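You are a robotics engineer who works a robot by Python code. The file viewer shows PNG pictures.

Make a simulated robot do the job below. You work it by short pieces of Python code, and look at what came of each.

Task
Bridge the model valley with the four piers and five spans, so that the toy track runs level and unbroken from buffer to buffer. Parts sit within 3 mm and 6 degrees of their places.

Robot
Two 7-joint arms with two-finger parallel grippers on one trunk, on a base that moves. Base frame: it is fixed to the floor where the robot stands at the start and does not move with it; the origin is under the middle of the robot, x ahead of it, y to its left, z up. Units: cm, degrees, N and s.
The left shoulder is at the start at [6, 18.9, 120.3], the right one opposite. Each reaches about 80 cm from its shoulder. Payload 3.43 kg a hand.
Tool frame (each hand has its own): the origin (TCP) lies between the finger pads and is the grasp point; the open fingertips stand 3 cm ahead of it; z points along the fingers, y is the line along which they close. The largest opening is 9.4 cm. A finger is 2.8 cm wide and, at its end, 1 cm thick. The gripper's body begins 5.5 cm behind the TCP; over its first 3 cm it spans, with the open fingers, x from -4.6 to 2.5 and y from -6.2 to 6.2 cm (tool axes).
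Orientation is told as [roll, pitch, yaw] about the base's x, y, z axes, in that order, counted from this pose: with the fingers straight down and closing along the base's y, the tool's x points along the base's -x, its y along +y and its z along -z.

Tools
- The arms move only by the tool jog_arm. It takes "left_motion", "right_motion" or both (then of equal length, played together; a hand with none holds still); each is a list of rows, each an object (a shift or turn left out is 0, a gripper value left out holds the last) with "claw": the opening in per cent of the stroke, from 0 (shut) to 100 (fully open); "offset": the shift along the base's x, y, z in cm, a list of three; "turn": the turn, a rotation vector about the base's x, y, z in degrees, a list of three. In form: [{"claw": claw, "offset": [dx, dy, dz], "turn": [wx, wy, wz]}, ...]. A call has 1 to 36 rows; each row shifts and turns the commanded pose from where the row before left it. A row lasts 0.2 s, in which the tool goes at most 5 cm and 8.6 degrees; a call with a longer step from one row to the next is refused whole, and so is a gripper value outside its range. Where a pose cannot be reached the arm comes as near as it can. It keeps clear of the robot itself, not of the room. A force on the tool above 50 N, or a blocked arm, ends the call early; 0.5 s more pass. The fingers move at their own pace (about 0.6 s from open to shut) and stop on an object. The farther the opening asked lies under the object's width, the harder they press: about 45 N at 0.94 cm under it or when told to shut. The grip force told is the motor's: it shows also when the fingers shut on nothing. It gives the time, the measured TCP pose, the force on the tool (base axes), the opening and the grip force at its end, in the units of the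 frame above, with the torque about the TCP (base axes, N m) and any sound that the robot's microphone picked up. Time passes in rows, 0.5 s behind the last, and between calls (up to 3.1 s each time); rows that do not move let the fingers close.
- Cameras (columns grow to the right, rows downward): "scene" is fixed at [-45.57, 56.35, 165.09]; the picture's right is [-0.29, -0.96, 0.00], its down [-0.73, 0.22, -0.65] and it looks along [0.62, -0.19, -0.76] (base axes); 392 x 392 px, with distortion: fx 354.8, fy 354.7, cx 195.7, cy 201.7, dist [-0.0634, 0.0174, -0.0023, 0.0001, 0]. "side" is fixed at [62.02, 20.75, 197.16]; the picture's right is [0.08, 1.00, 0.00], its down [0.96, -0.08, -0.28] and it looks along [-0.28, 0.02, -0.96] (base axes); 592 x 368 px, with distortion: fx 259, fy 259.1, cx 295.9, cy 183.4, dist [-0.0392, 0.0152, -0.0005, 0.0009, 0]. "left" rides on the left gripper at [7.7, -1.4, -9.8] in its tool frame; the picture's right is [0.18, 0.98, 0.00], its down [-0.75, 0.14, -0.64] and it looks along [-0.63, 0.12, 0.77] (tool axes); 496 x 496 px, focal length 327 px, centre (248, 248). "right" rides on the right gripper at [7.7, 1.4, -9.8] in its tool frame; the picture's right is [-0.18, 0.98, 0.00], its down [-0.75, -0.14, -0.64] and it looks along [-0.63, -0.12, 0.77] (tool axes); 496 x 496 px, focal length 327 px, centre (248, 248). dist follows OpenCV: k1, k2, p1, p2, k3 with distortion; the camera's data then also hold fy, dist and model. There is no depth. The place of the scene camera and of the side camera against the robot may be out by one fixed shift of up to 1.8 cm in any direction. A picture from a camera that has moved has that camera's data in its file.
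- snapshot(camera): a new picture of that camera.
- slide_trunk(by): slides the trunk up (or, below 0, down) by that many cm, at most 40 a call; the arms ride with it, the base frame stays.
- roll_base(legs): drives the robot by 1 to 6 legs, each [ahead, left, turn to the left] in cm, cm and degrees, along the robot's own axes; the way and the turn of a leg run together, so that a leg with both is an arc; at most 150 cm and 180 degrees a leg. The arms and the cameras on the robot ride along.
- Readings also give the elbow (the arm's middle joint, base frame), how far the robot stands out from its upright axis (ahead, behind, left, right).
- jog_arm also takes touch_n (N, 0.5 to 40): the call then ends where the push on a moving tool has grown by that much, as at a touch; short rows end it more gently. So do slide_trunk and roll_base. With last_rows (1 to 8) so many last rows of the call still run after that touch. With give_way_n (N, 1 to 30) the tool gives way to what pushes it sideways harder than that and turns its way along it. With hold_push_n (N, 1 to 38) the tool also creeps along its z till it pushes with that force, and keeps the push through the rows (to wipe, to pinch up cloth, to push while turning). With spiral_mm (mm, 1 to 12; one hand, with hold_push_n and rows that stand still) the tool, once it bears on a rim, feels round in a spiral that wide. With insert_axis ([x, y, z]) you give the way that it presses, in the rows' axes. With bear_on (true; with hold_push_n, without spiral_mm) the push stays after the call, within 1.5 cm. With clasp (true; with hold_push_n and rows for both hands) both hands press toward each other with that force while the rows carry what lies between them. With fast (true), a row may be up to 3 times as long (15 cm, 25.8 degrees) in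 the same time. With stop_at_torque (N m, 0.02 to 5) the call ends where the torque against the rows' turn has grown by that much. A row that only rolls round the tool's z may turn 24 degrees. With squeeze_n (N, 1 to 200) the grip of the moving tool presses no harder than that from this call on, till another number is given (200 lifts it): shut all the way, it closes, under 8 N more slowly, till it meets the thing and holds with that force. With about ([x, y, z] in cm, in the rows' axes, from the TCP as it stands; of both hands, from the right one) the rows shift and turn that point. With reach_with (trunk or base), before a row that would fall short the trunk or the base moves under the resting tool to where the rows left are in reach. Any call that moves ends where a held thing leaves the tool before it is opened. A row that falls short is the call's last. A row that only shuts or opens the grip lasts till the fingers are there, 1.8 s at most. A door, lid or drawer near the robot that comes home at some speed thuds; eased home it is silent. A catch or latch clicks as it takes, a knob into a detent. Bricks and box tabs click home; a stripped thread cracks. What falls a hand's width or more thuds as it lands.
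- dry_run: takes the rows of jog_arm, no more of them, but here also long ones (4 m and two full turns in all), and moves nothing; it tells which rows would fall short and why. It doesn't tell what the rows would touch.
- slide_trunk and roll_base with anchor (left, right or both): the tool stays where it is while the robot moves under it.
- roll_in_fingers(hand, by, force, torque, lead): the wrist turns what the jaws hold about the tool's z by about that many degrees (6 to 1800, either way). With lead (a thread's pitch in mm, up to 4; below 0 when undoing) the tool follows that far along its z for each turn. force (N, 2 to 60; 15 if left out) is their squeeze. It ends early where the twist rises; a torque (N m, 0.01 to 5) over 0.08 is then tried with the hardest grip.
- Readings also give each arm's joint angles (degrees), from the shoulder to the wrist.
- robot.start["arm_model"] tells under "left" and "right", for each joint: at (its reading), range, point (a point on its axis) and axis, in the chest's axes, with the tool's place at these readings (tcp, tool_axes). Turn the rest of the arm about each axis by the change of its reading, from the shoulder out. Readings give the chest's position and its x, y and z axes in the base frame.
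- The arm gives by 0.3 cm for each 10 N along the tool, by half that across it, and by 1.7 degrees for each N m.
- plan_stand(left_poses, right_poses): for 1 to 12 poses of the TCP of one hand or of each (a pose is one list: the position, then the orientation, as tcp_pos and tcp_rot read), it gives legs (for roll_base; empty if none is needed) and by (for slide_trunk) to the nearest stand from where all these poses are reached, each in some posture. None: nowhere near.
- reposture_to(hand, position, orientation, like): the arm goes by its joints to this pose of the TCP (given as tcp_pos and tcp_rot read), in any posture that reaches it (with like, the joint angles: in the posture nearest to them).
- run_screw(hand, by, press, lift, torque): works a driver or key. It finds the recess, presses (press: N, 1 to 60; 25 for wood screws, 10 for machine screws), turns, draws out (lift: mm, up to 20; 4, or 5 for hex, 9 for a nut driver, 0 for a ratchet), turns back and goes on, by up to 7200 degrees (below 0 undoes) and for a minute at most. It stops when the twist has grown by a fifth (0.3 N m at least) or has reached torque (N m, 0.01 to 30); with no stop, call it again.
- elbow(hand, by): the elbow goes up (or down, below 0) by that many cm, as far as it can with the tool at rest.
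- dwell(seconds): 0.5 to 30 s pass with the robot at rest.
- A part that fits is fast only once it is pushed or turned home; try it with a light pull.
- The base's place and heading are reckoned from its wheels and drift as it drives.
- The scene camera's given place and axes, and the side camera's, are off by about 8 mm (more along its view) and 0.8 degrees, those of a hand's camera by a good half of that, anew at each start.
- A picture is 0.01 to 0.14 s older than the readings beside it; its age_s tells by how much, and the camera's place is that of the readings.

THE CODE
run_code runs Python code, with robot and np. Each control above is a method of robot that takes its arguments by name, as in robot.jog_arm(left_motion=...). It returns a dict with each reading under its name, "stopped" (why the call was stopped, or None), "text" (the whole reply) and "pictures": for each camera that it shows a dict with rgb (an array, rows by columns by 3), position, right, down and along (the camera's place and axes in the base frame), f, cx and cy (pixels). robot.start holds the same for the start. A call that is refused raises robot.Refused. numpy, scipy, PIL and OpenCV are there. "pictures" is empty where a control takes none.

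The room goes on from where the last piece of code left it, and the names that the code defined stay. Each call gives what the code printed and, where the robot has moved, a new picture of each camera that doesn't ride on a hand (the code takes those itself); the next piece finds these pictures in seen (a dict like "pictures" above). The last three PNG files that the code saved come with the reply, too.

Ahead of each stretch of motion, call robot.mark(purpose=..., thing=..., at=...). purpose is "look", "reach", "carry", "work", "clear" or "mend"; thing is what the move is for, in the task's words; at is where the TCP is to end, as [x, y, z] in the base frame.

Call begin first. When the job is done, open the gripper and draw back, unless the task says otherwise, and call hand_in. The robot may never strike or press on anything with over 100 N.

Request:
begin()

```text
The code runs in /workdir/runs/start0.
t: 0.0
left_tcp_pos: [51.36, 23.35, 97.84]
left_tcp_rot: [0.0, 0.0, -0.1]
left_force: [-0.8, 0.0, 0.5]
left_torque: [0.0, 0.02, -0.02]
left_gripper_width: 9.41
left_finger_force: 0.0
left_joint angles: [5.5, 47.6, 4.4, 91.2, 0.1, 36.6, -5.7]
left_elbow: [32.2, 21.31, 138.09]
right_tcp_pos: [31.98, -14.07, 97.23]
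right_tcp_rot: [0.1, 0.1, 0.1]
right_force: [-0.3, 0.8, 0.7]
right_torque: [-0.01, -0.04, 0.02]
right_gripper_width: 9.42
right_finger_force: 0.0
right_joint angles: [-10.5, 16.9, 29.2, 124.5, 0.0, 9.4, 10.6]
right_elbow: [24.34, -15.57, 143.98]
trunk travel left (down, up): [-77.5, 21.5]
robot x, y, heading: [-0.12, 0.05, 0.0]
stands out: [56.0, 23.0, 29.5, 26.5]
chest position: [0.18, -0.05, 120.23]
chest axes: [[1.0, 0.0, -0.0018], [0.0, 1.0, -0.0003], [0.0018, 0.0003, 1.0]]
at 0 s; pictures: scene, side
```

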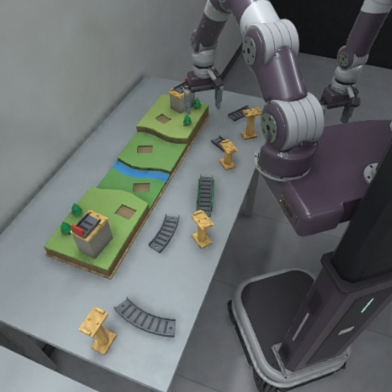

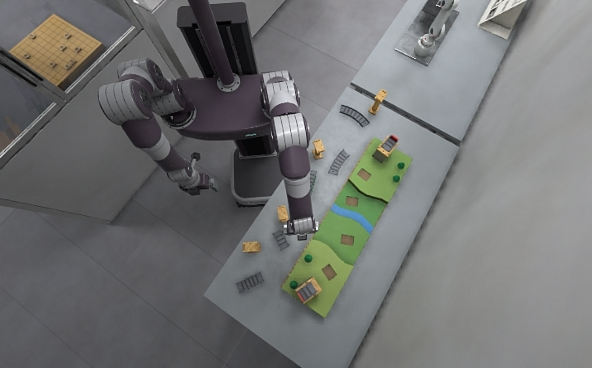

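```python
import numpy as np, cv2
from PIL import Image
print(robot.start.keys())
for k,p in robot.start['pictures'].items():
    print(k,{a:b for a,b in p.items() if a!='rgb'})
print(robot.start['arm_model'])
def save(name,rgb,s=1,box=None):
    im=Image.fromarray(np.asarray(rgb).astype(np.uint8))
    if box: im=im.crop(box)
    if s!=1: im=im.resize((int(im.width*s),int(im.height*s)),Image.LANCZOS)
    im.save(name)
P0=robot.start['pictures']
save('scene0.png',P0['scene']['rgb'],4,(20,60,290,380))
save('side0.png',P0['side']['rgb'],5,(200,70,440,340))
r=robot.snapshot(camera='left'); print(r.keys()); L0=r['pictures']['left']
print({a:b for a,b in L0.items() if a!='rgb'})
save('left0.png',L0['rgb'],2)
```

```text
dict_keys(['stopped', 'text', 't', 'left_tcp_pos', 'left_tcp_rot', 'left_force', 'left_torque', 'left_gripper_width', 'left_finger_force', 'left_joint angles', 'left_elbow', 'right_tcp_pos', 'right_tcp_rot', 'right_force', 'right_torque', 'right_gripper_width', 'right_finger_force', 'right_joint angles', 'right_elbow', 'trunk travel left (down, up)', 'robot x, y, heading', 'stands out', 'chest position', 'chest axes', 'pictures', 'arm_model'])
scene {'position': array([-45.57,  56.35, 165.09]), 'right': array([-0.2906, -0.9568,  0.    ]), 'down': array([-0.7297,  0.2216, -0.6469]), 'along': array([ 0.6189, -0.188 , -0.7626]), 'f': 354.8, 'cx': 195.7, 'cy': 201.7, 'fy': 354.7, 'dist': array([-0.0634,  0.0174, -0.0023,  0.0001,  0.    ]), 'model': 'radial', 'age_s': 0.036}
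right {'position': array([ 24.31, -12.71, 107.08]), 'right': array([ 1.841e-01,  9.829e-01, -1.000e-04]), 'down': array([ 0.7534, -0.141 ,  0.6422]), 'along': array([ 0.6312, -0.1184, -0.7665]), 'f': 327.4, 'cx': 248.0, 'cy': 248.0, 'age_s': 0.032}
left {'position': array([ 43.66,  21.82, 107.66]), 'right': array([-0.1836,  0.983 , -0.002 ]), 'down': array([0.7535, 0.1419, 0.642 ]), 'along': array([ 0.6313,  0.1164, -0.7668]), 'f': 327.4, 'cx': 248.0, 'cy': 248.0, 'age_s': 0.016}
side {'position': array([ 62.02,  20.75, 197.16]), 'right': array([0.0829, 0.9966, 0.    ]), 'down': array([ 0.957 , -0.0796, -0.279 ]), 'along': array([-0.2781,  0.0231, -0.9603]), 'f': 259.0, 'cx': 295.9, 'cy': 183.4, 'fy': 259.1, 'dist': array([-0.0392,  0.0152, -0.0005,  0.0009,  0.    ]), 'model': 'radial', 'age_s': 0.035}
{'left': {'at': [5.53, 47.61, 4.41, 91.2, 0.11, 36.64, -5.66], 'range': [[-129.0, 129.0], [-18.0, 155.0], [-26.0, 95.0], [2.0, 147.0], [-164.0, 164.0], [-115.0, 55.0], [-172.0, 172.0]], 'point': [[5.8, 18.85, -9.94], [5.78, 18.85, 0.06], [17.43, 19.97, 10.78], [32.0, 21.38, 17.84], [39.93, 22.15, 13.0], [50.92, 23.22, -1.71], [50.95, 23.21, -8.71]], 'axis': [[-0.0018, -0.0003, 1.0], [-0.0964, 0.9953, 0.0001], [-0.0964, 0.9953, 0.0001], [-0.0964, 0.9953, 0.0001], [-0.5974, -0.058, 0.7999], [-0.098, 0.9952, -0.0011], [-0.0044, 0.0006, 1.0]], 'slides': [False, False, False, False, False, False, False], 'tcp': [51.01, 23.2, -22.21], 'tool_axes': [[-1.0, 0.0005, -0.0044], [0.0005, 1.0, -0.0006], [0.0044, -0.0006, -1.0]]}, 'right': {'at': [-10.53, 16.9, 29.23, 124.46, -0.05, 9.36, 10.57], 'range': [[-129.0, 129.0], [-18.0, 155.0], [-26.0, 95.0], [2.0, 147.0], [-164.0, 164.0], [-115.0, 55.0], [-172.0, 172.0]], 'point': [[5.8, -18.92, -9.95], [5.78, -18.92, 0.05], [10.29, -18.08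, 15.24], [23.89, -15.55, 23.77], [28.66, -14.67, 15.81], [31.65, -14.11, -2.33], [31.67, -14.11, -9.33]], 'axis': [[0.0018, 0.0003, -1.0], [-0.1827, 0.9832, 0.0], [-0.1827, 0.9832, 0.0], [-0.1827, 0.9832, 0.0], [0.1626, 0.0302, -0.9862], [-0.1835, 0.983, -0.0002], [0.0027, 0.0003, -1.0]], 'slides': [False, False, False, False, False, False, False], 'tcp': [31.71, -14.11, -22.83], 'tool_axes': [[-1.0, -0.0001, -0.0027], [-0.0001, 1.0, 0.0003], [0.0027, 0.0003, -1.0]]}}
dict_keys(['stopped', 'text', 'taken', 'pictures'])
{'position': array([ 43.66,  21.82, 107.66]), 'right': array([-0.1836,  0.983 , -0.002 ]), 'down': array([0.7535, 0.1419, 0.642 ]), 'along': array([ 0.6313,  0.1164, -0.7668]), 'f': 327.4, 'cx': 248.0, 'cy': 248.0, 'age_s': 0.016}
at 0 s; pictures: scene0.png, side0.png, left0.png
```

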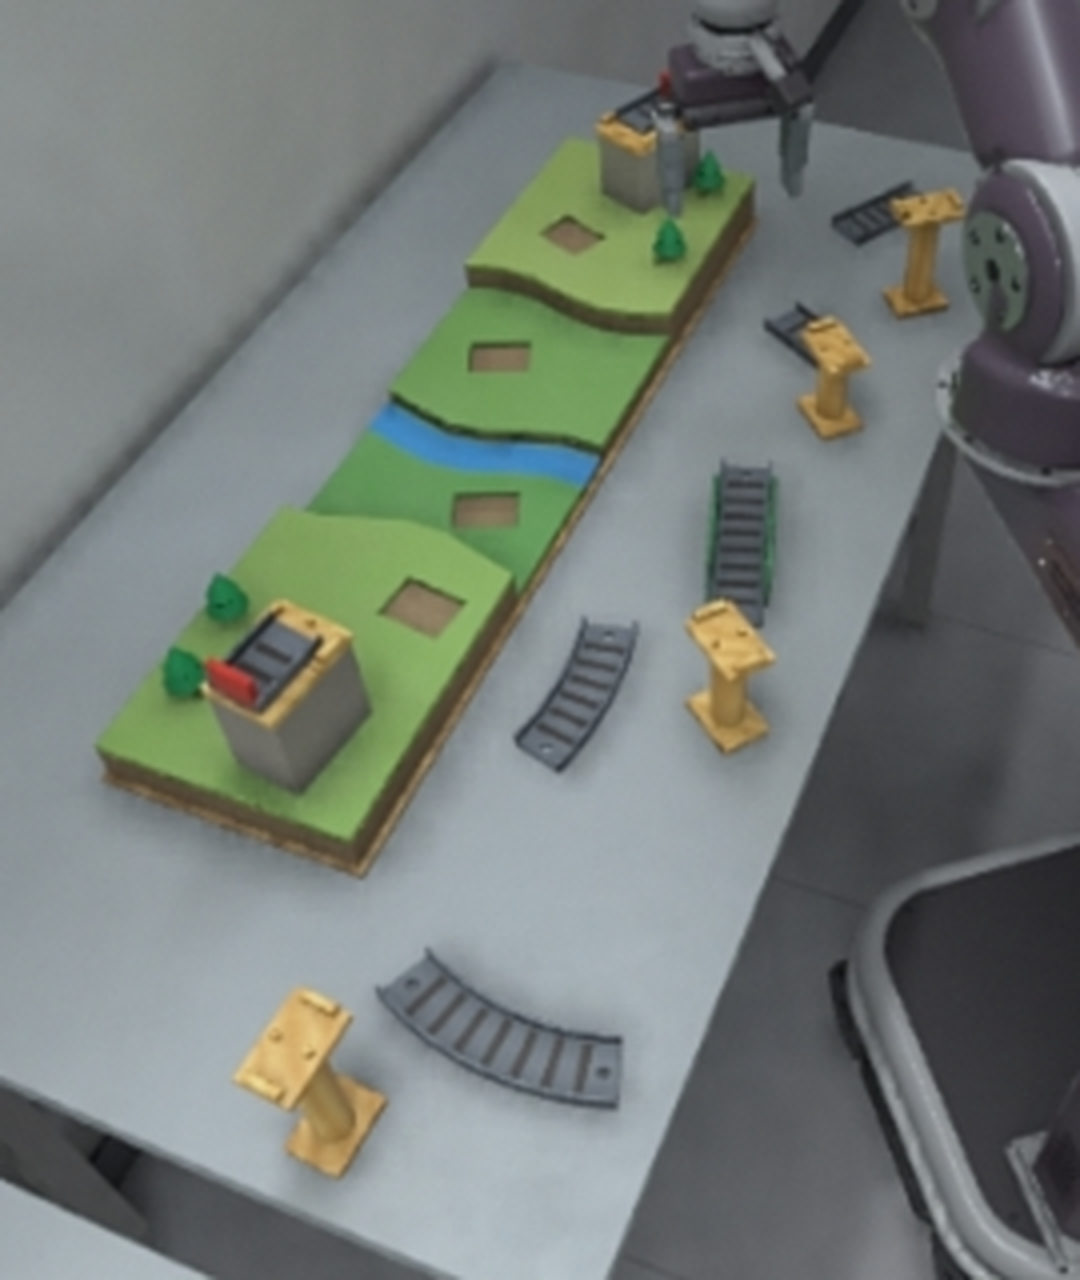

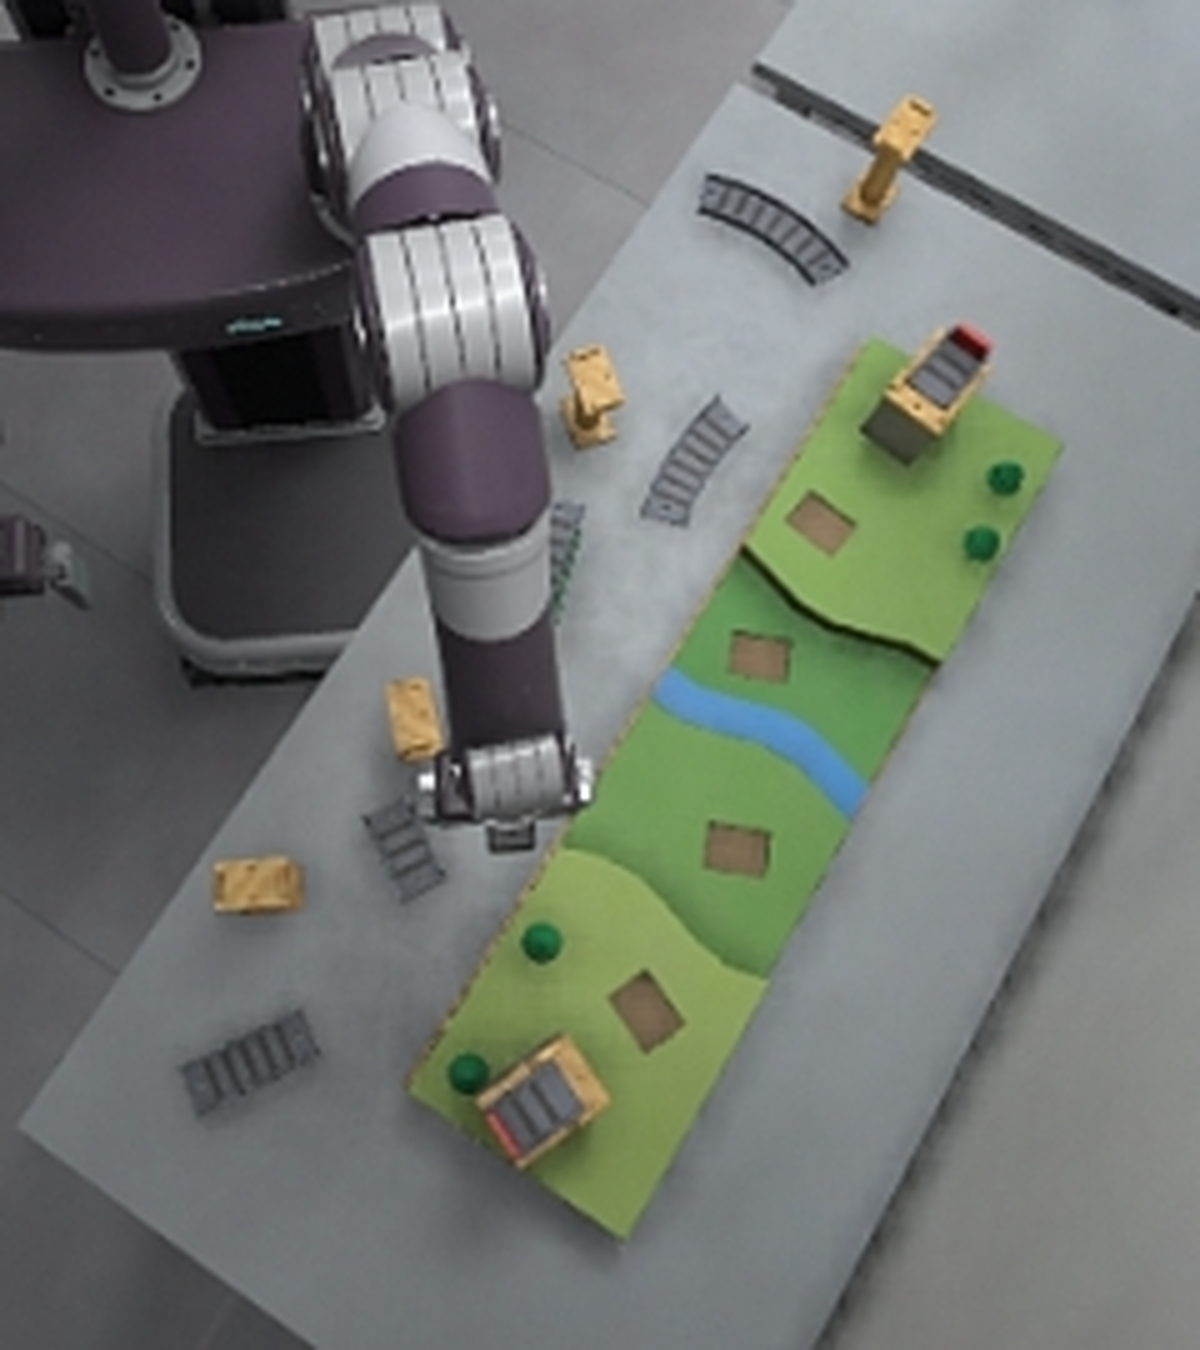

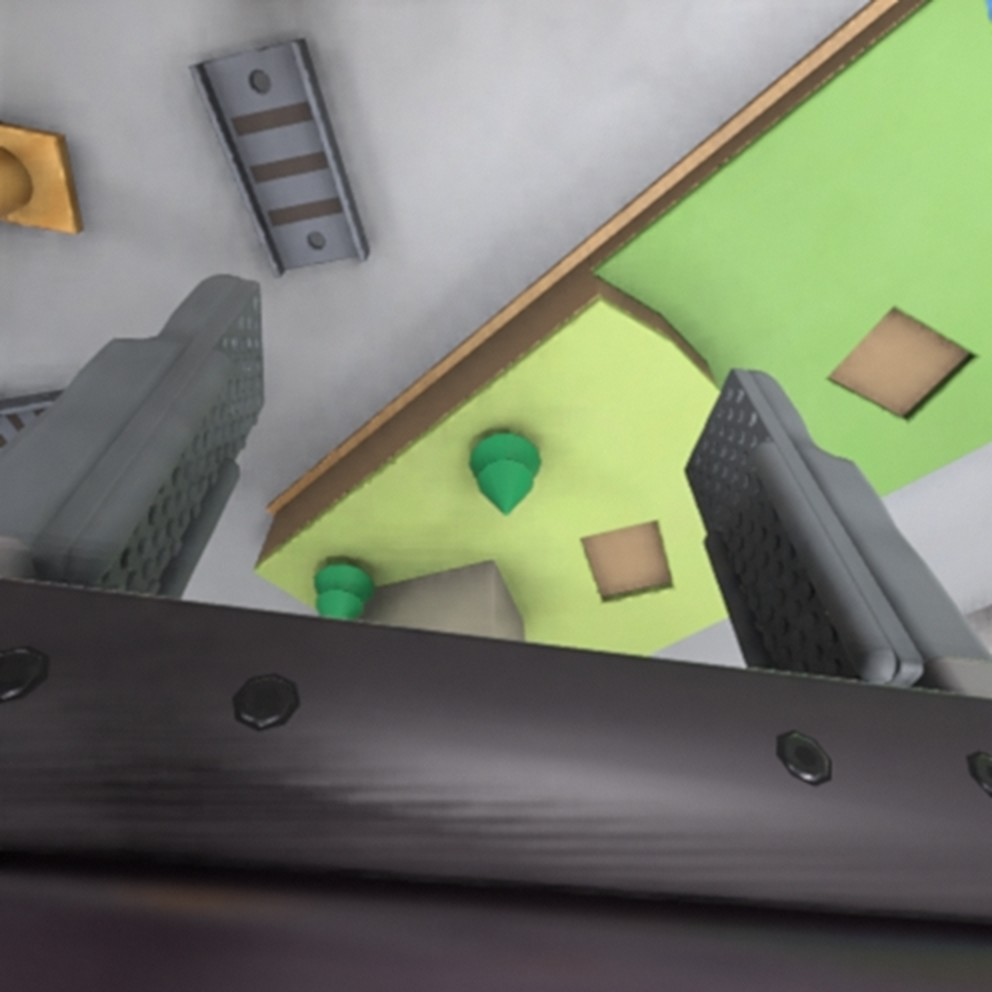

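```python
R0=P0['right']
save('right0.png',R0['rgb'],2)
def ray(cam,u,v):
    f=cam['f']; fy=cam.get('fy',f)
    if 'dist' in cam:
        K=np.array([[f,0,cam['cx']],[0,fy,cam['cy']],[0,0,1.]])
        x,y=cv2.undistortPoints(np.array([[[u,v]]],float),K,np.array(cam['dist'],float))[0,0]
    else:
        x,y=(u-cam['cx'])/f,(v-cam['cy'])/fy
    d=x*np.array(cam['right'])+y*np.array(cam['down'])+np.array(cam['along'])
    return np.array(cam['position'],float),d/np.linalg.norm(d)
def onz(cam,u,v,z):
    o,d=ray(cam,u,v); return o+d*(z-o[2])/d[2]
def proj(cam,P):
    P=np.atleast_2d(np.array(P,float))-np.array(cam['position'])
    X=P@np.array(cam['right']);Y=P@np.array(cam['down']);Z=P@np.array(cam['along'])
    x,y=X/Z,Y/Z
    if 'dist' in cam:
        k1,k2,p1,p2,k3=cam['dist']; r2=x*x+y*y; s=1+k1*r2+k2*r2*r2+k3*r2**3
        x,y=x*s+2*p1*x*y+p2*(r2+2*x*x),y*s+p1*(r2+2*y*y)+2*p2*x*y
    return np.stack([cam['cx']+cam['f']*x,cam['cy']+cam.get('fy',cam['f'])*y],-1)
def tri(obs):
    A=np.zeros((3,3));b=np.zeros(3);rs=[]
    for cam,u,v in obs:
        o,d=ray(cam,u,v);M=np.eye(3)-np.outer(d,d);A+=M;b+=M@o;rs.append((o,M))
    p=np.linalg.solve(A,b)
    return p,[round(float(np.linalg.norm(M@(p-o))),2) for o,M in rs]
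np.set_printoptions(precision=2,suppress=True,linewidth=150)
sc=lambda X,Y:(P0['scene'],20+(X+.5)/4-.5,60+(Y+.5)/4-.5)
sd=lambda X,Y:(P0['side'],200+(X+.5)/5-.5,70+(Y+.5)/5-.5)
lf=lambda X,Y:(L0,(X+.5)/2-.5,(Y+.5)/2-.5)
print('sock A (near)',tri([sc(422,606),sd(821,523)]))
print('sock B',tri([sc(486,510),sd(760,657)]))
print('sock C',tri([sc(499,357),sd(738,850)]),tri([sc(499,357),sd(738,850),lf(902,362)]),tri([sc(499,357),lf(902,362)]),tri([sd(738,850),lf(902,362)]))
print('sock D',tri([sc(573,234),sd(646,1011)]),tri([sc(573,234),sd(646,1011),lf(628,561)]),tri([sc(573,234),lf(628,561)]),tri([sd(646,1011),lf(628,561)]))
print('span big curve ends',tri([sc(412,985),sd(828,266)]),tri([sc(603,1071),sd(712,194)]))
print('span curve2 ends',tri([sc(546,748),sd(727,420)]),tri([sc(609,634),sd(666,511)]))
print('pier1 top',tri([sc(294,1047),sd(906,128)]),'base',tri([sc(335,1125),sd(868,200)]))
print('pier2 top',tri([sc(731,638),sd(595,379)]),'base',tri([sc(727,718),sd(587,420)]))
print('pier3 top',tri([sc(835,345),sd(415,719)]))
print('pier4 top',tri([sc(928,208),sd(257,884)]))
print('board corner',tri([sc(351,838),sd(875,337)]),tri([sc(98,746),sd(1064,442)]),tri([sc(753,178),sd(410,1092)]),tri([sc(567,140),sd(625,1240)]))
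print('tree',tri([sc(668,222),sd(541,942),lf(507,514)]))
print('buffer1',tri([sc(232,676),sd(972,338)]))
```

```text
sock A (near) (array([26.22, 56.83, 79.67]), [0.51, 0.51])
sock B (array([38.02, 49.91, 76.19]), [0.46, 0.46])
sock C (array([55.85, 45.1 , 77.17]), [0.41, 0.41]) (array([55.83, 45.13, 77.31]), [0.37, 0.47, 0.13]) (array([56.  , 45.46, 77.15]), [0.05, 0.05]) (array([55.69, 44.6 , 78.07]), [0.14, 0.14])
sock D (array([68.88, 34.78, 79.67]), [0.37, 0.37]) (array([69.08, 34.68, 80.06]), [0.57, 0.44, 0.61]) (array([70.54, 34.99, 78.93]), [0.32, 0.32]) (array([68.71, 34.18, 81.27]), [0.07, 0.07])
span big curve ends (array([-2.75, 63.  , 76.41]), [0.49, 0.49]) (array([-12.07,  52.17,  76.54]), [0.68, 0.68])
span curve2 ends (array([13.38, 50.25, 75.68]), [0.53, 0.53]) (array([22.51, 42.97, 75.57]), [0.6, 0.6])
pier1 top (array([-10.53,  68.88,  88.73]), [0.55, 0.55]) base (array([-10.49,  69.  ,  75.96]), [0.76, 0.76])
pier2 top (array([12.2 , 36.19, 85.38]), [0.61, 0.61]) base (array([12.2 , 36.28, 75.41]), [0.68, 0.68])
pier3 top (array([42.45, 16.99, 82.71]), [0.58, 0.58])
pier4 top (array([55.82,  2.81, 85.17]), [0.58, 0.58])
board corner (array([ 7.33, 65.08, 79.9 ]), [0.35, 0.35]) (array([19.95, 81.66, 79.96]), [0.3, 0.3]) (array([73.91, 14.15, 78.84]), [0.57, 0.57]) (array([87.07, 31.14, 78.42]), [0.45, 0.45])
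tree (array([62.77, 26.26, 84.31]), [0.96, 0.73, 0.87])
buffer1 (array([13.71, 69.42, 91.92]), [0.44, 0.44])
at 0 s; pictures: right0.png
```

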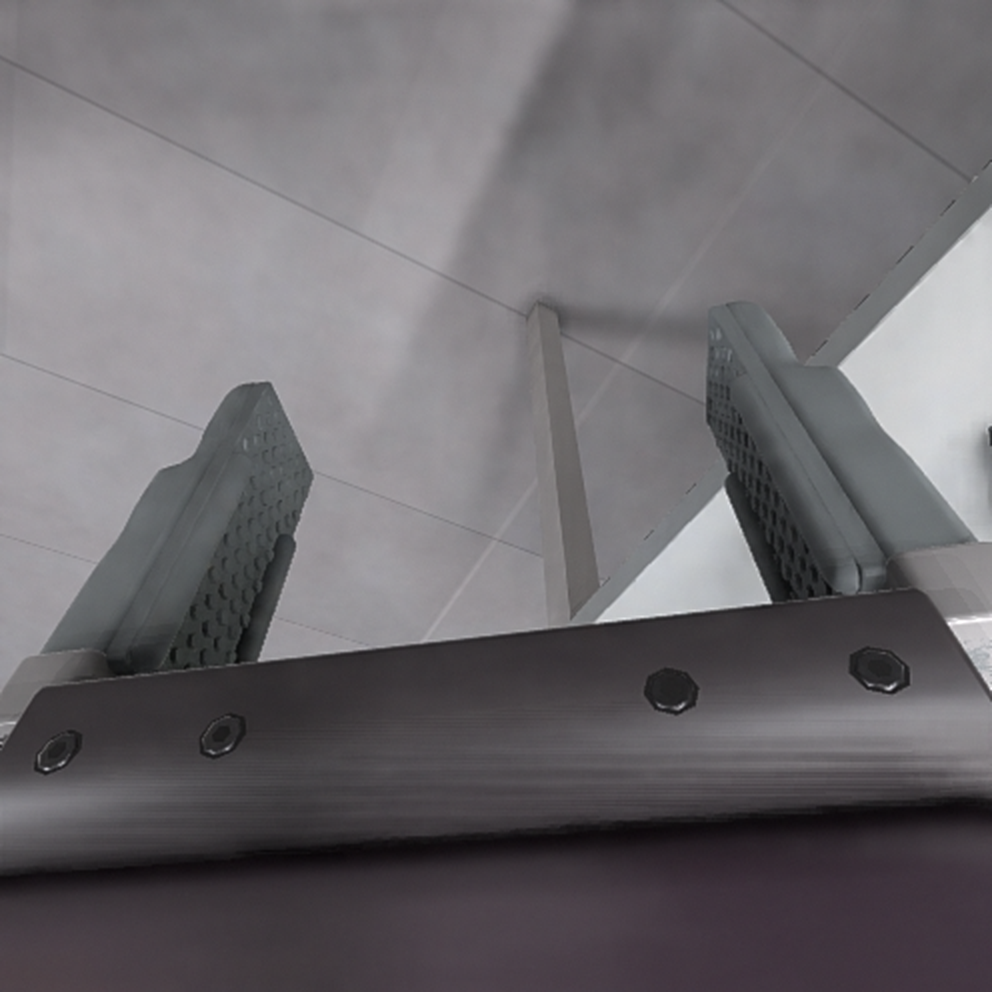

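```python
from scipy.spatial.transform import Rotation as Rot
RR0=np.diag([-1.,1,-1])
def Rtool(rpy): return Rot.from_euler('xyz',rpy,degrees=True).as_matrix()@RR0
def quad(obsA,obsB):
    pts=np.array([tri([a,b])[0] for a,b in zip(obsA,obsB)]); return pts
def rect(pts):
    c=pts.mean(0); e1=(pts[1]-pts[0]+pts[2]-pts[3])/2; e2=(pts[3]-pts[0]+pts[2]-pts[1])/2
    return c, round(np.linalg.norm(e1[:2]),2), round(np.degrees(np.arctan2(e1[1],e1[0])),1), round(np.linalg.norm(e2[:2]),2), round(np.degrees(np.arctan2(e2[1],e2[0])),1)
def rz(obs,z): return rect(np.array([onz(*o,z) for o in obs]))
print('P1 cap',rz([sc(302,987),sc(353,1011),sc(288,1107),sc(236,1078)],88.7))
print('P2 cap',rz([sc(688,616),sc(726,600),sc(775,658),sc(733,676)],85.4))
print('P3 cap',rz([sd(386,683),sd(428,678),sd(443,753),sd(400,760)],82.7))
print('P4 cap',rz([sd(214,860),sd(298,857),sd(300,908),sd(216,912)],85.2))
print('A',rz([sc(414,578),sc(466,601),sc(433,636),sc(379,611)],79.6),rz([sd(816,490),sd(857,524),sd(830,555),sd(786,520)],79.6))
print('B',rz([sc(456,495),sc(518,492),sc(518,526),sc(452,528)],76.2),rz([sd(733,631),sd(792,635),sd(788,682),sd(728,679)],76.2))
print('C',rz([lf(895,307),lf(976,355),lf(906,420),lf(829,377)],77.2))
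print('D',rz([lf(581,538),lf(658,520),lf(673,587),lf(603,602)],79.7))
print('table corners',onz(*sd(739,84),75.3),onz(*sd(20,1128),74.5))
print('S3',onz(*sc(746,470),75.5),onz(*sc(737,612),75.5))
print('S4',onz(*lf(260,81),75.3),onz(*lf(316,240),75.3))
print('S5',onz(*sd(200,1088),75),onz(*sd(302,1040),75))
print('Ab1 peg',tri([sc(312,623),sd(906,412)]),'Ab2 peg',tri([sc(620,137),sd(578,1078)]))
S=robot.start
T=np.array(S['left_tcp_pos']);Rt=Rtool(S['left_tcp_rot'])
print('cam in tool',Rt.T@(L0['position']-T),Rt.T@L0['right'],Rt.T@L0['down'],Rt.T@L0['along'])
im=cv2.resize(L0['rgb'],None,fx=2,fy=2,interpolation=cv2.INTER_CUBIC).copy()
for y in(-4.705,4.705):
    for x in(-1.4,1.4):
        for z in(3,0):
            u,v=proj(L0,T+Rt@np.array([x,y,z]))[0]; cv2.circle(im,(int(2*u+.5),int(2*v+.5)),3,(255,0,0),-1)
save('l.png',im)
for tgt,yaw in [((-10.5,69,90),70),((38,50,91),-8),((12.2,36.2,87),110),((12.2,36.2,87),20),((55.8,2.8,87),0),((55.8,45.1,91),0)]:
    d=np.array(tgt)-T
    r=robot.dry_run(left_motion=[{'offset':[0,0,5]},{'offset':[d[0],d[1],0],'turn':[0,0,yaw]},{'offset':[0,0,d[2]-5]}])
    print(tgt,yaw,r['text'])
```

```text
P1 cap (array([-10.22,  69.34,  88.7 ]), np.float64(3.48), np.float64(-132.0), np.float64(6.06), np.float64(136.5))
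P2 cap (array([12.47, 36.8 , 85.4 ]), np.float64(3.22), np.float64(-78.9), np.float64(6.19), np.float64(-165.1))
P3 cap (array([42.17, 16.38, 82.7 ]), np.float64(3.82), np.float64(93.4), np.float64(6.97), np.float64(6.7))
P4 cap (array([55.62,  2.25, 85.2 ]), np.float64(7.1), np.float64(87.8), np.float64(4.26), np.float64(0.1))
A (array([26.44, 57.24, 79.6 ]), np.float64(5.02), np.float64(-135.1), np.float64(4.04), np.float64(129.9)) (array([26.03, 56.47, 79.6 ]), np.float64(5.17), np.float64(43.0), np.float64(4.27), np.float64(-48.8))
B (array([38.19, 50.35, 76.2 ]), np.float64(5.45), np.float64(-103.8), np.float64(3.88), np.float64(166.3)) (array([37.89, 49.48, 76.2 ]), np.float64(5.69), np.float64(81.7), np.float64(4.69), np.float64(-13.4))
C (array([56.19, 45.49, 77.2 ]), np.float64(5.77), np.float64(73.5), np.float64(4.39), np.float64(-16.2))
D (array([70.4 , 34.95, 79.7 ]), np.float64(4.51), np.float64(119.1), np.float64(5.96), np.float64(28.8))
table corners [-26.58  56.69  75.3 ] [ 74.5  -21.36  74.5 ]
S3 [36.92 27.46 75.5 ] [21.95 33.08 75.5 ]
S4 [49.71 12.76 75.3 ] [55.96 15.14 75.3 ]
S5 [72.32 -5.18 75.  ] [68.98  4.06 75.  ]
Ab1 peg (array([19.12, 63.89, 88.71]), [0.88, 0.88]) Ab2 peg (array([73.2 , 28.22, 86.76]), [0.67, 0.67])
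cam in tool [ 7.7  -1.54 -9.82] [0.19 0.98 0.  ] [-0.75  0.14 -0.64] [-0.63  0.12  0.77]
(-10.5, 69, 90) 70 every row is in reach
(38, 50, 91) -8 every row is in reach
(12.2, 36.2, 87) 110 every row is in reach
(12.2, 36.2, 87) 20 every row is in reach
(55.8, 2.8, 87) 0 every row is in reach
(55.8, 45.1, 91) 0 left hand would fall short: row 2, 3 (row 2: joint 6 at its end (1 is at the shoulder); short by 6.4 cm and 0.0 degrees; another posture of the arm reaches the last pose; with reach_with the robot looks for a place from which the rows are in reach)
at 0 s; pictures: scene, side, l.png
```

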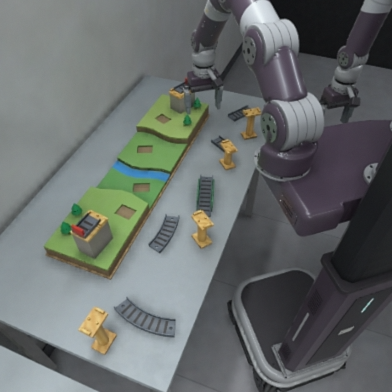

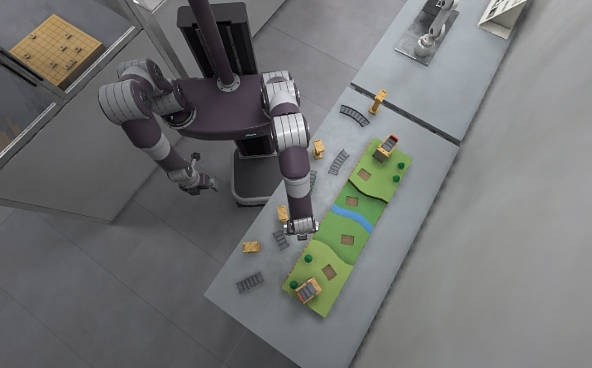

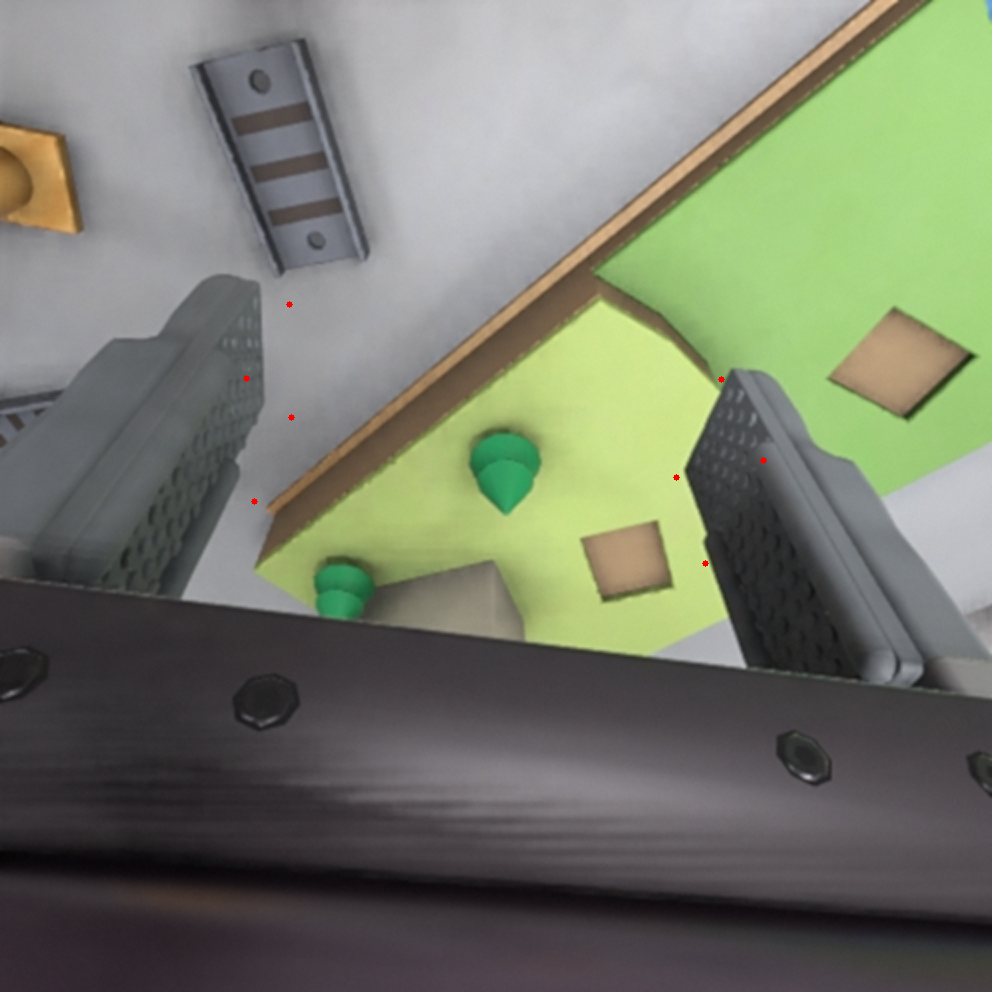

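```python
from scipy.interpolate import CubicSpline, PchipInterpolator
ST={'r':robot.start,'stand':0}
IMS=[]
def upd(r):
    if 'left_tcp_pos' in r: ST['r']=r
    return r
def pose():
    r=ST['r']; return np.array(r['left_tcp_pos'],float),np.array(r['left_tcp_rot'],float)
def brief(r):
    print({k.replace('left_',''):r.get(k) for k in ['t','stopped','left_tcp_pos','left_tcp_rot','left_force','left_torque','left_gripper_width','left_finger_force','left_joint angles','robot x, y, heading','chest position']})
    for l in r['text'].split('\n'):
        if any(w in l for w in('sound','short','heard','click','thud','stop')): print('  >>',l)
def snap(cam='left'):
    p=robot.snapshot(camera=cam)['pictures'][cam]
    T,rpy=pose(); p=dict(p); p.update(T=T,R=Rtool(rpy),stand=ST['stand'],id=len(IMS),w=ST['r']['left_gripper_width'])
    IMS.append(p); return p
p=dict(L0); p.update(T=np.array(S['left_tcp_pos']),R=Rtool(S['left_tcp_rot']),stand=0,id=0,w=9.41); IMS.append(p)
def rows_to(pts,rpy=None,claw=None,v=3.6,w=6.5,turn_span=(0,1),claw_span=(0,1),nmin=2,start=None):
    T,r0=pose() if start is None else start
    P=np.vstack([T]+[np.array(q,float) for q in pts])
    d=np.r_[0,np.cumsum(np.maximum(np.linalg.norm(np.diff(P,axis=0),axis=1),1e-4))]
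    f=PchipInterpolator(d/d[-1],P,axis=0)
    ss=np.linspace(0,1,400); Q=f(ss); a=np.r_[0,np.cumsum(np.linalg.norm(np.diff(Q,axis=0),axis=1))]; L=a[-1]
    r1=r0.copy() if rpy is None else np.array(rpy,float)
    ang=np.linalg.norm(r1-r0)
    def prof(t,e=0.25):
        t=np.clip(t,0,1); vm=1/(1-e)
        return np.where(t<e,vm*t*t/(2*e),np.where(t>1-e,1-vm*(1-t)**2/(2*e),vm*(t-e/2)))
    n=int(max(nmin,np.ceil(L/v/0.75),np.ceil(ang/w/0.75/(turn_span[1]-turn_span[0]))))
    t=np.linspace(0,1,n+1); pos=f(np.interp(prof(t)*L,a,ss)) if L>1e-3 else np.repeat(T[None],n+1,0)
    tr=prof((t-turn_span[0])/(turn_span[1]-turn_span[0]))
    Rs=[Rtool(r0+(r1-r0)*k) for k in tr]
    c0=ST.get('claw',100); rows=[]
    for i in range(n):
        row={'offset':[float(x) for x in pos[i+1]-pos[i]],'turn':[float(x) for x in Rot.from_matrix(Rs[i+1]@Rs[i].T).as_rotvec(degrees=True)]}
        if claw is not None:
            row['claw']=float(c0+(claw-c0)*np.clip((t[i+1]-claw_span[0])/(claw_span[1]-claw_span[0]),0,1))
        rows.append(row)
    return rows
def go(pts,rpy=None,claw=None,check=True,kw={},**k):
    rows=rows_to(pts,rpy,claw,**k)
    if check:
        t=robot.dry_run(left_motion=rows)['text']
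        if 'every row is in reach' not in t:
            print('NOT MOVED:',t); raise RuntimeError('reach')
    r=upd(robot.jog_arm(left_motion=rows,**kw))
    if claw is not None: ST['claw']=claw
    brief(r); return r
def show(p,name,s=2,box=None): save(name,p['rgb'],s,box)
robot.mark(purpose='reach',thing='tallest pier',at=[-10.3,69.2,90.3])
go([(36,38,103)],(0,0,15)); show(snap(),'a1.png')
go([(17,50,103)],(0,0,32)); show(snap(),'a2.png')
go([(-3,63,101)],(0,0,46)); show(snap(),'a3.png')
```

```text
{'t': 2.9, 'stopped': None, 'tcp_pos': [35.81, 37.99, 103.19], 'tcp_rot': [-0.1, 0.0, 15.2], 'force': [0.5, 0.6, -0.8], 'torque': [0.01, -0.01, 0.0], 'gripper_width': 9.41, 'finger_force': 0.1, 'joint angles': [32.6, 25.6, 9.8, 115.1, 0.2, 29.5, -17.5], 'robot x, y, heading': [-0.12, 0.05, 0.0], 'chest position': [0.25, 0.08, 120.22]}
{'t': 5.1, 'stopped': None, 'tcp_pos': [16.98, 49.88, 102.87], 'tcp_rot': [-0.1, 0.1, 31.8], 'force': [0.3, 0.6, -0.3], 'torque': [0.01, -0.02, 0.01], 'gripper_width': 9.41, 'finger_force': 0.1, 'joint angles': [70.7, 21.8, 12.5, 119.3, 0.2, 26.5, -39.2], 'robot x, y, heading': [-0.12, 0.05, 0.0], 'chest position': [0.19, 0.2, 120.32]}
{'t': 8.0, 'stopped': None, 'tcp_pos': [-2.96, 63.07, 100.82], 'tcp_rot': [0.0, 0.1, 46.1], 'force': [-0.1, 0.5, -0.2], 'torque': [0.0, 0.05, 0.05], 'gripper_width': 9.41, 'finger_force': 0.1, 'joint angles': [101.5, 41.9, 6.8, 91.3, -0.1, 40.0, -55.1], 'robot x, y, heading': [-0.12, 0.05, 0.0], 'chest position': [-0.08, 0.23, 120.29]}
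at 8 s; pictures: scene, side, a1.png, a2.png, a3.png
```

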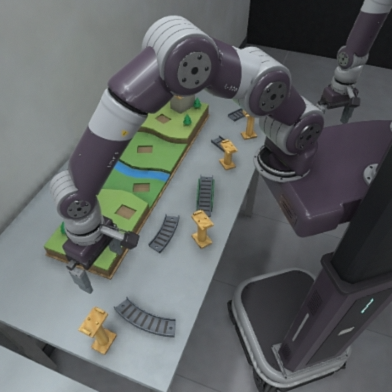

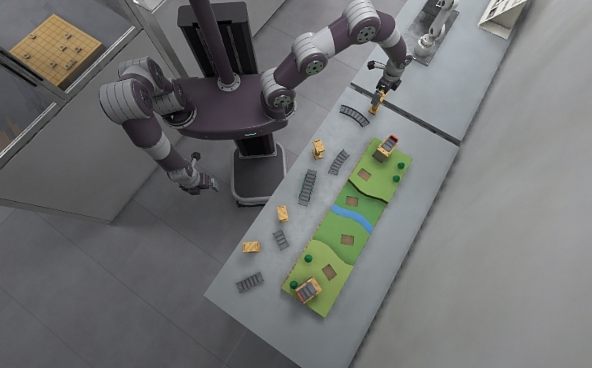

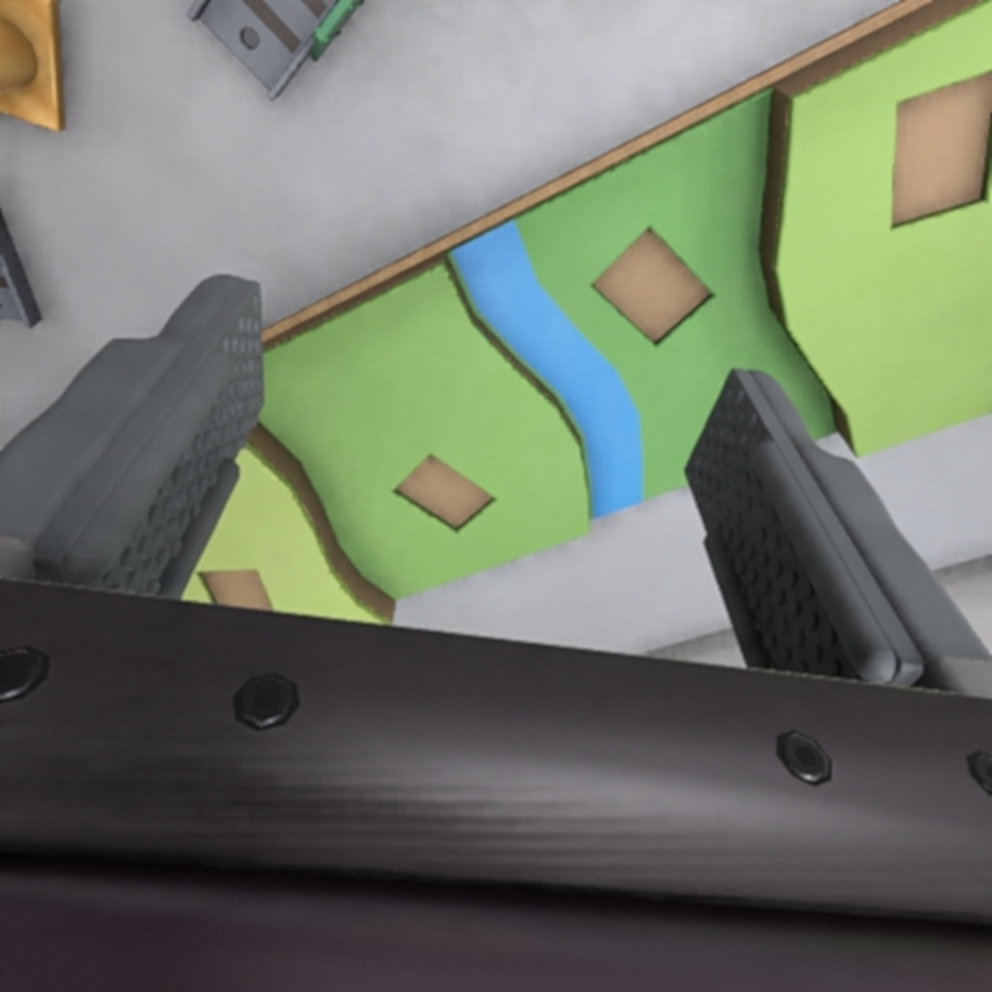

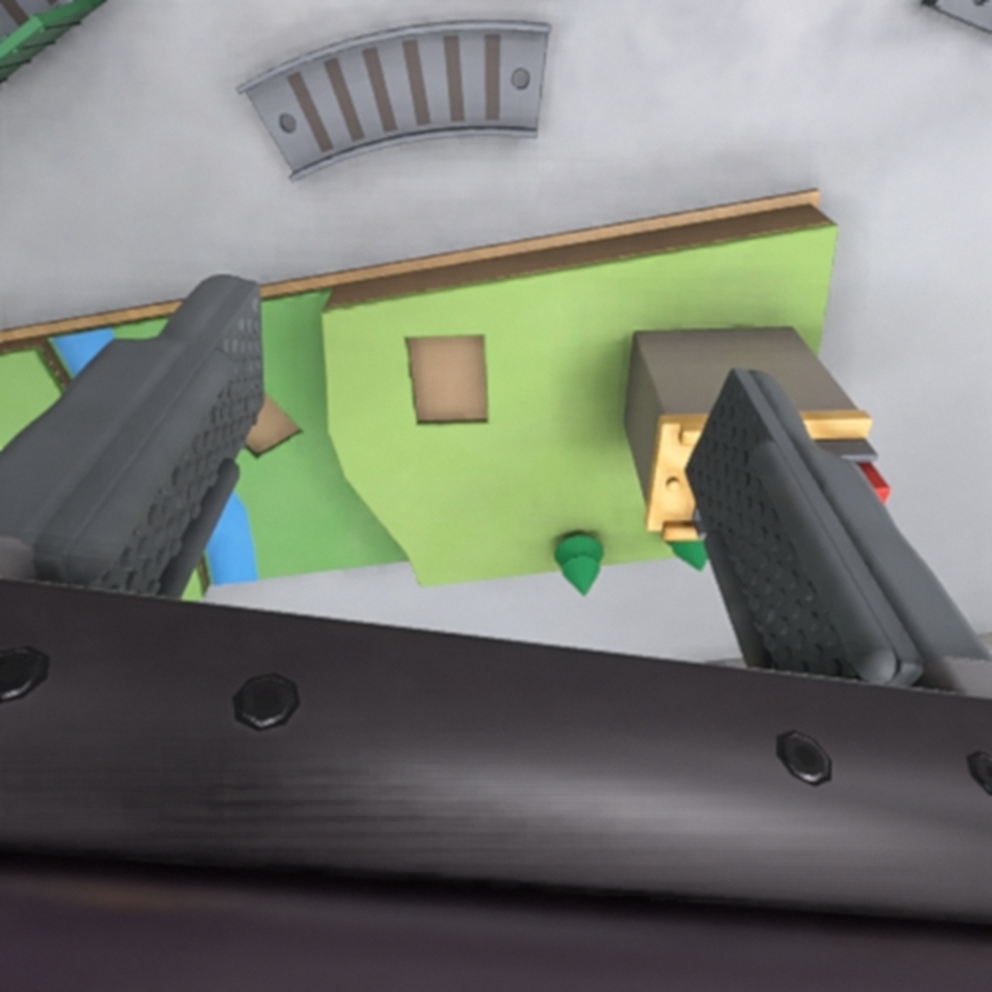

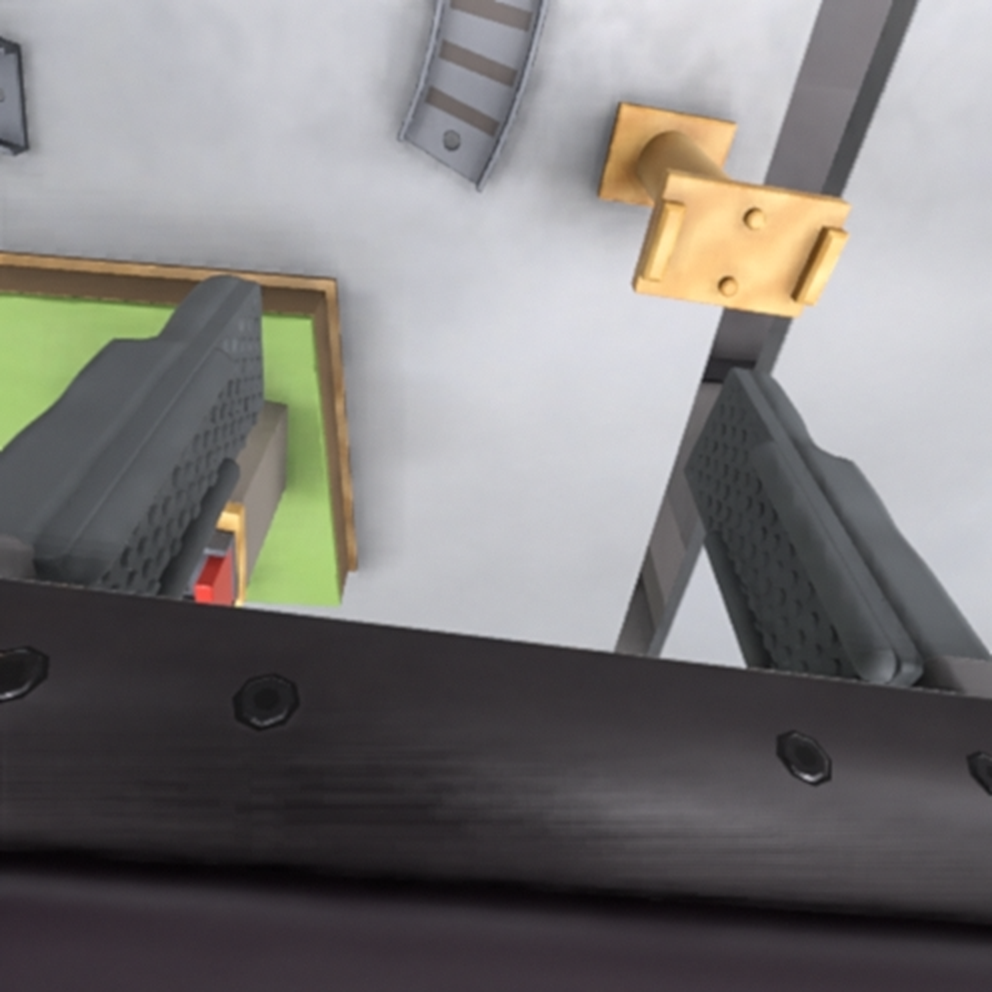

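```python
h=lambda i,X,Y,s=2,x0=0,y0=0:(IMS[i],x0+(X+.5)/s-.5,y0+(Y+.5)/s-.5)
print(rz([h(3,668,173),h(3,851,200),h(3,800,319),h(3,633,293)],88.3), rz([h(3,619,102),h(3,736,123),h(3,710,213),h(3,598,198)],75.5))
go([(-10.3,69.0,95.5)],(0,0,46)); show(snap(),'a4.png')
show(IMS[3],'a3z.png',6,(280,35,440,175))
```

```text
(array([-9.98, 67.55, 88.3 ]), np.float64(6.24), np.float64(138.5), np.float64(4.06), np.float64(49.6)) (array([-10.01,  67.71,  75.5 ]), np.float64(5.83), np.float64(138.9), np.float64(4.2), np.float64(50.4))
{'t': 9.4, 'stopped': None, 'tcp_pos': [-10.33, 68.8, 95.63], 'tcp_rot': [0.0, -0.3, 46.2], 'force': [-0.2, 0.0, 0.4], 'torque': [-0.01, 0.01, 0.01], 'gripper_width': 9.41, 'finger_force': 0.0, 'joint angles': [108.2, 62.0, 1.9, 67.7, 0.3, 48.3, -62.3], 'robot x, y, heading': [-0.12, 0.05, 0.0], 'chest position': [-0.07, 0.2, 120.19]}
at 9 s; pictures: scene, side, a4.png, a3z.png
```

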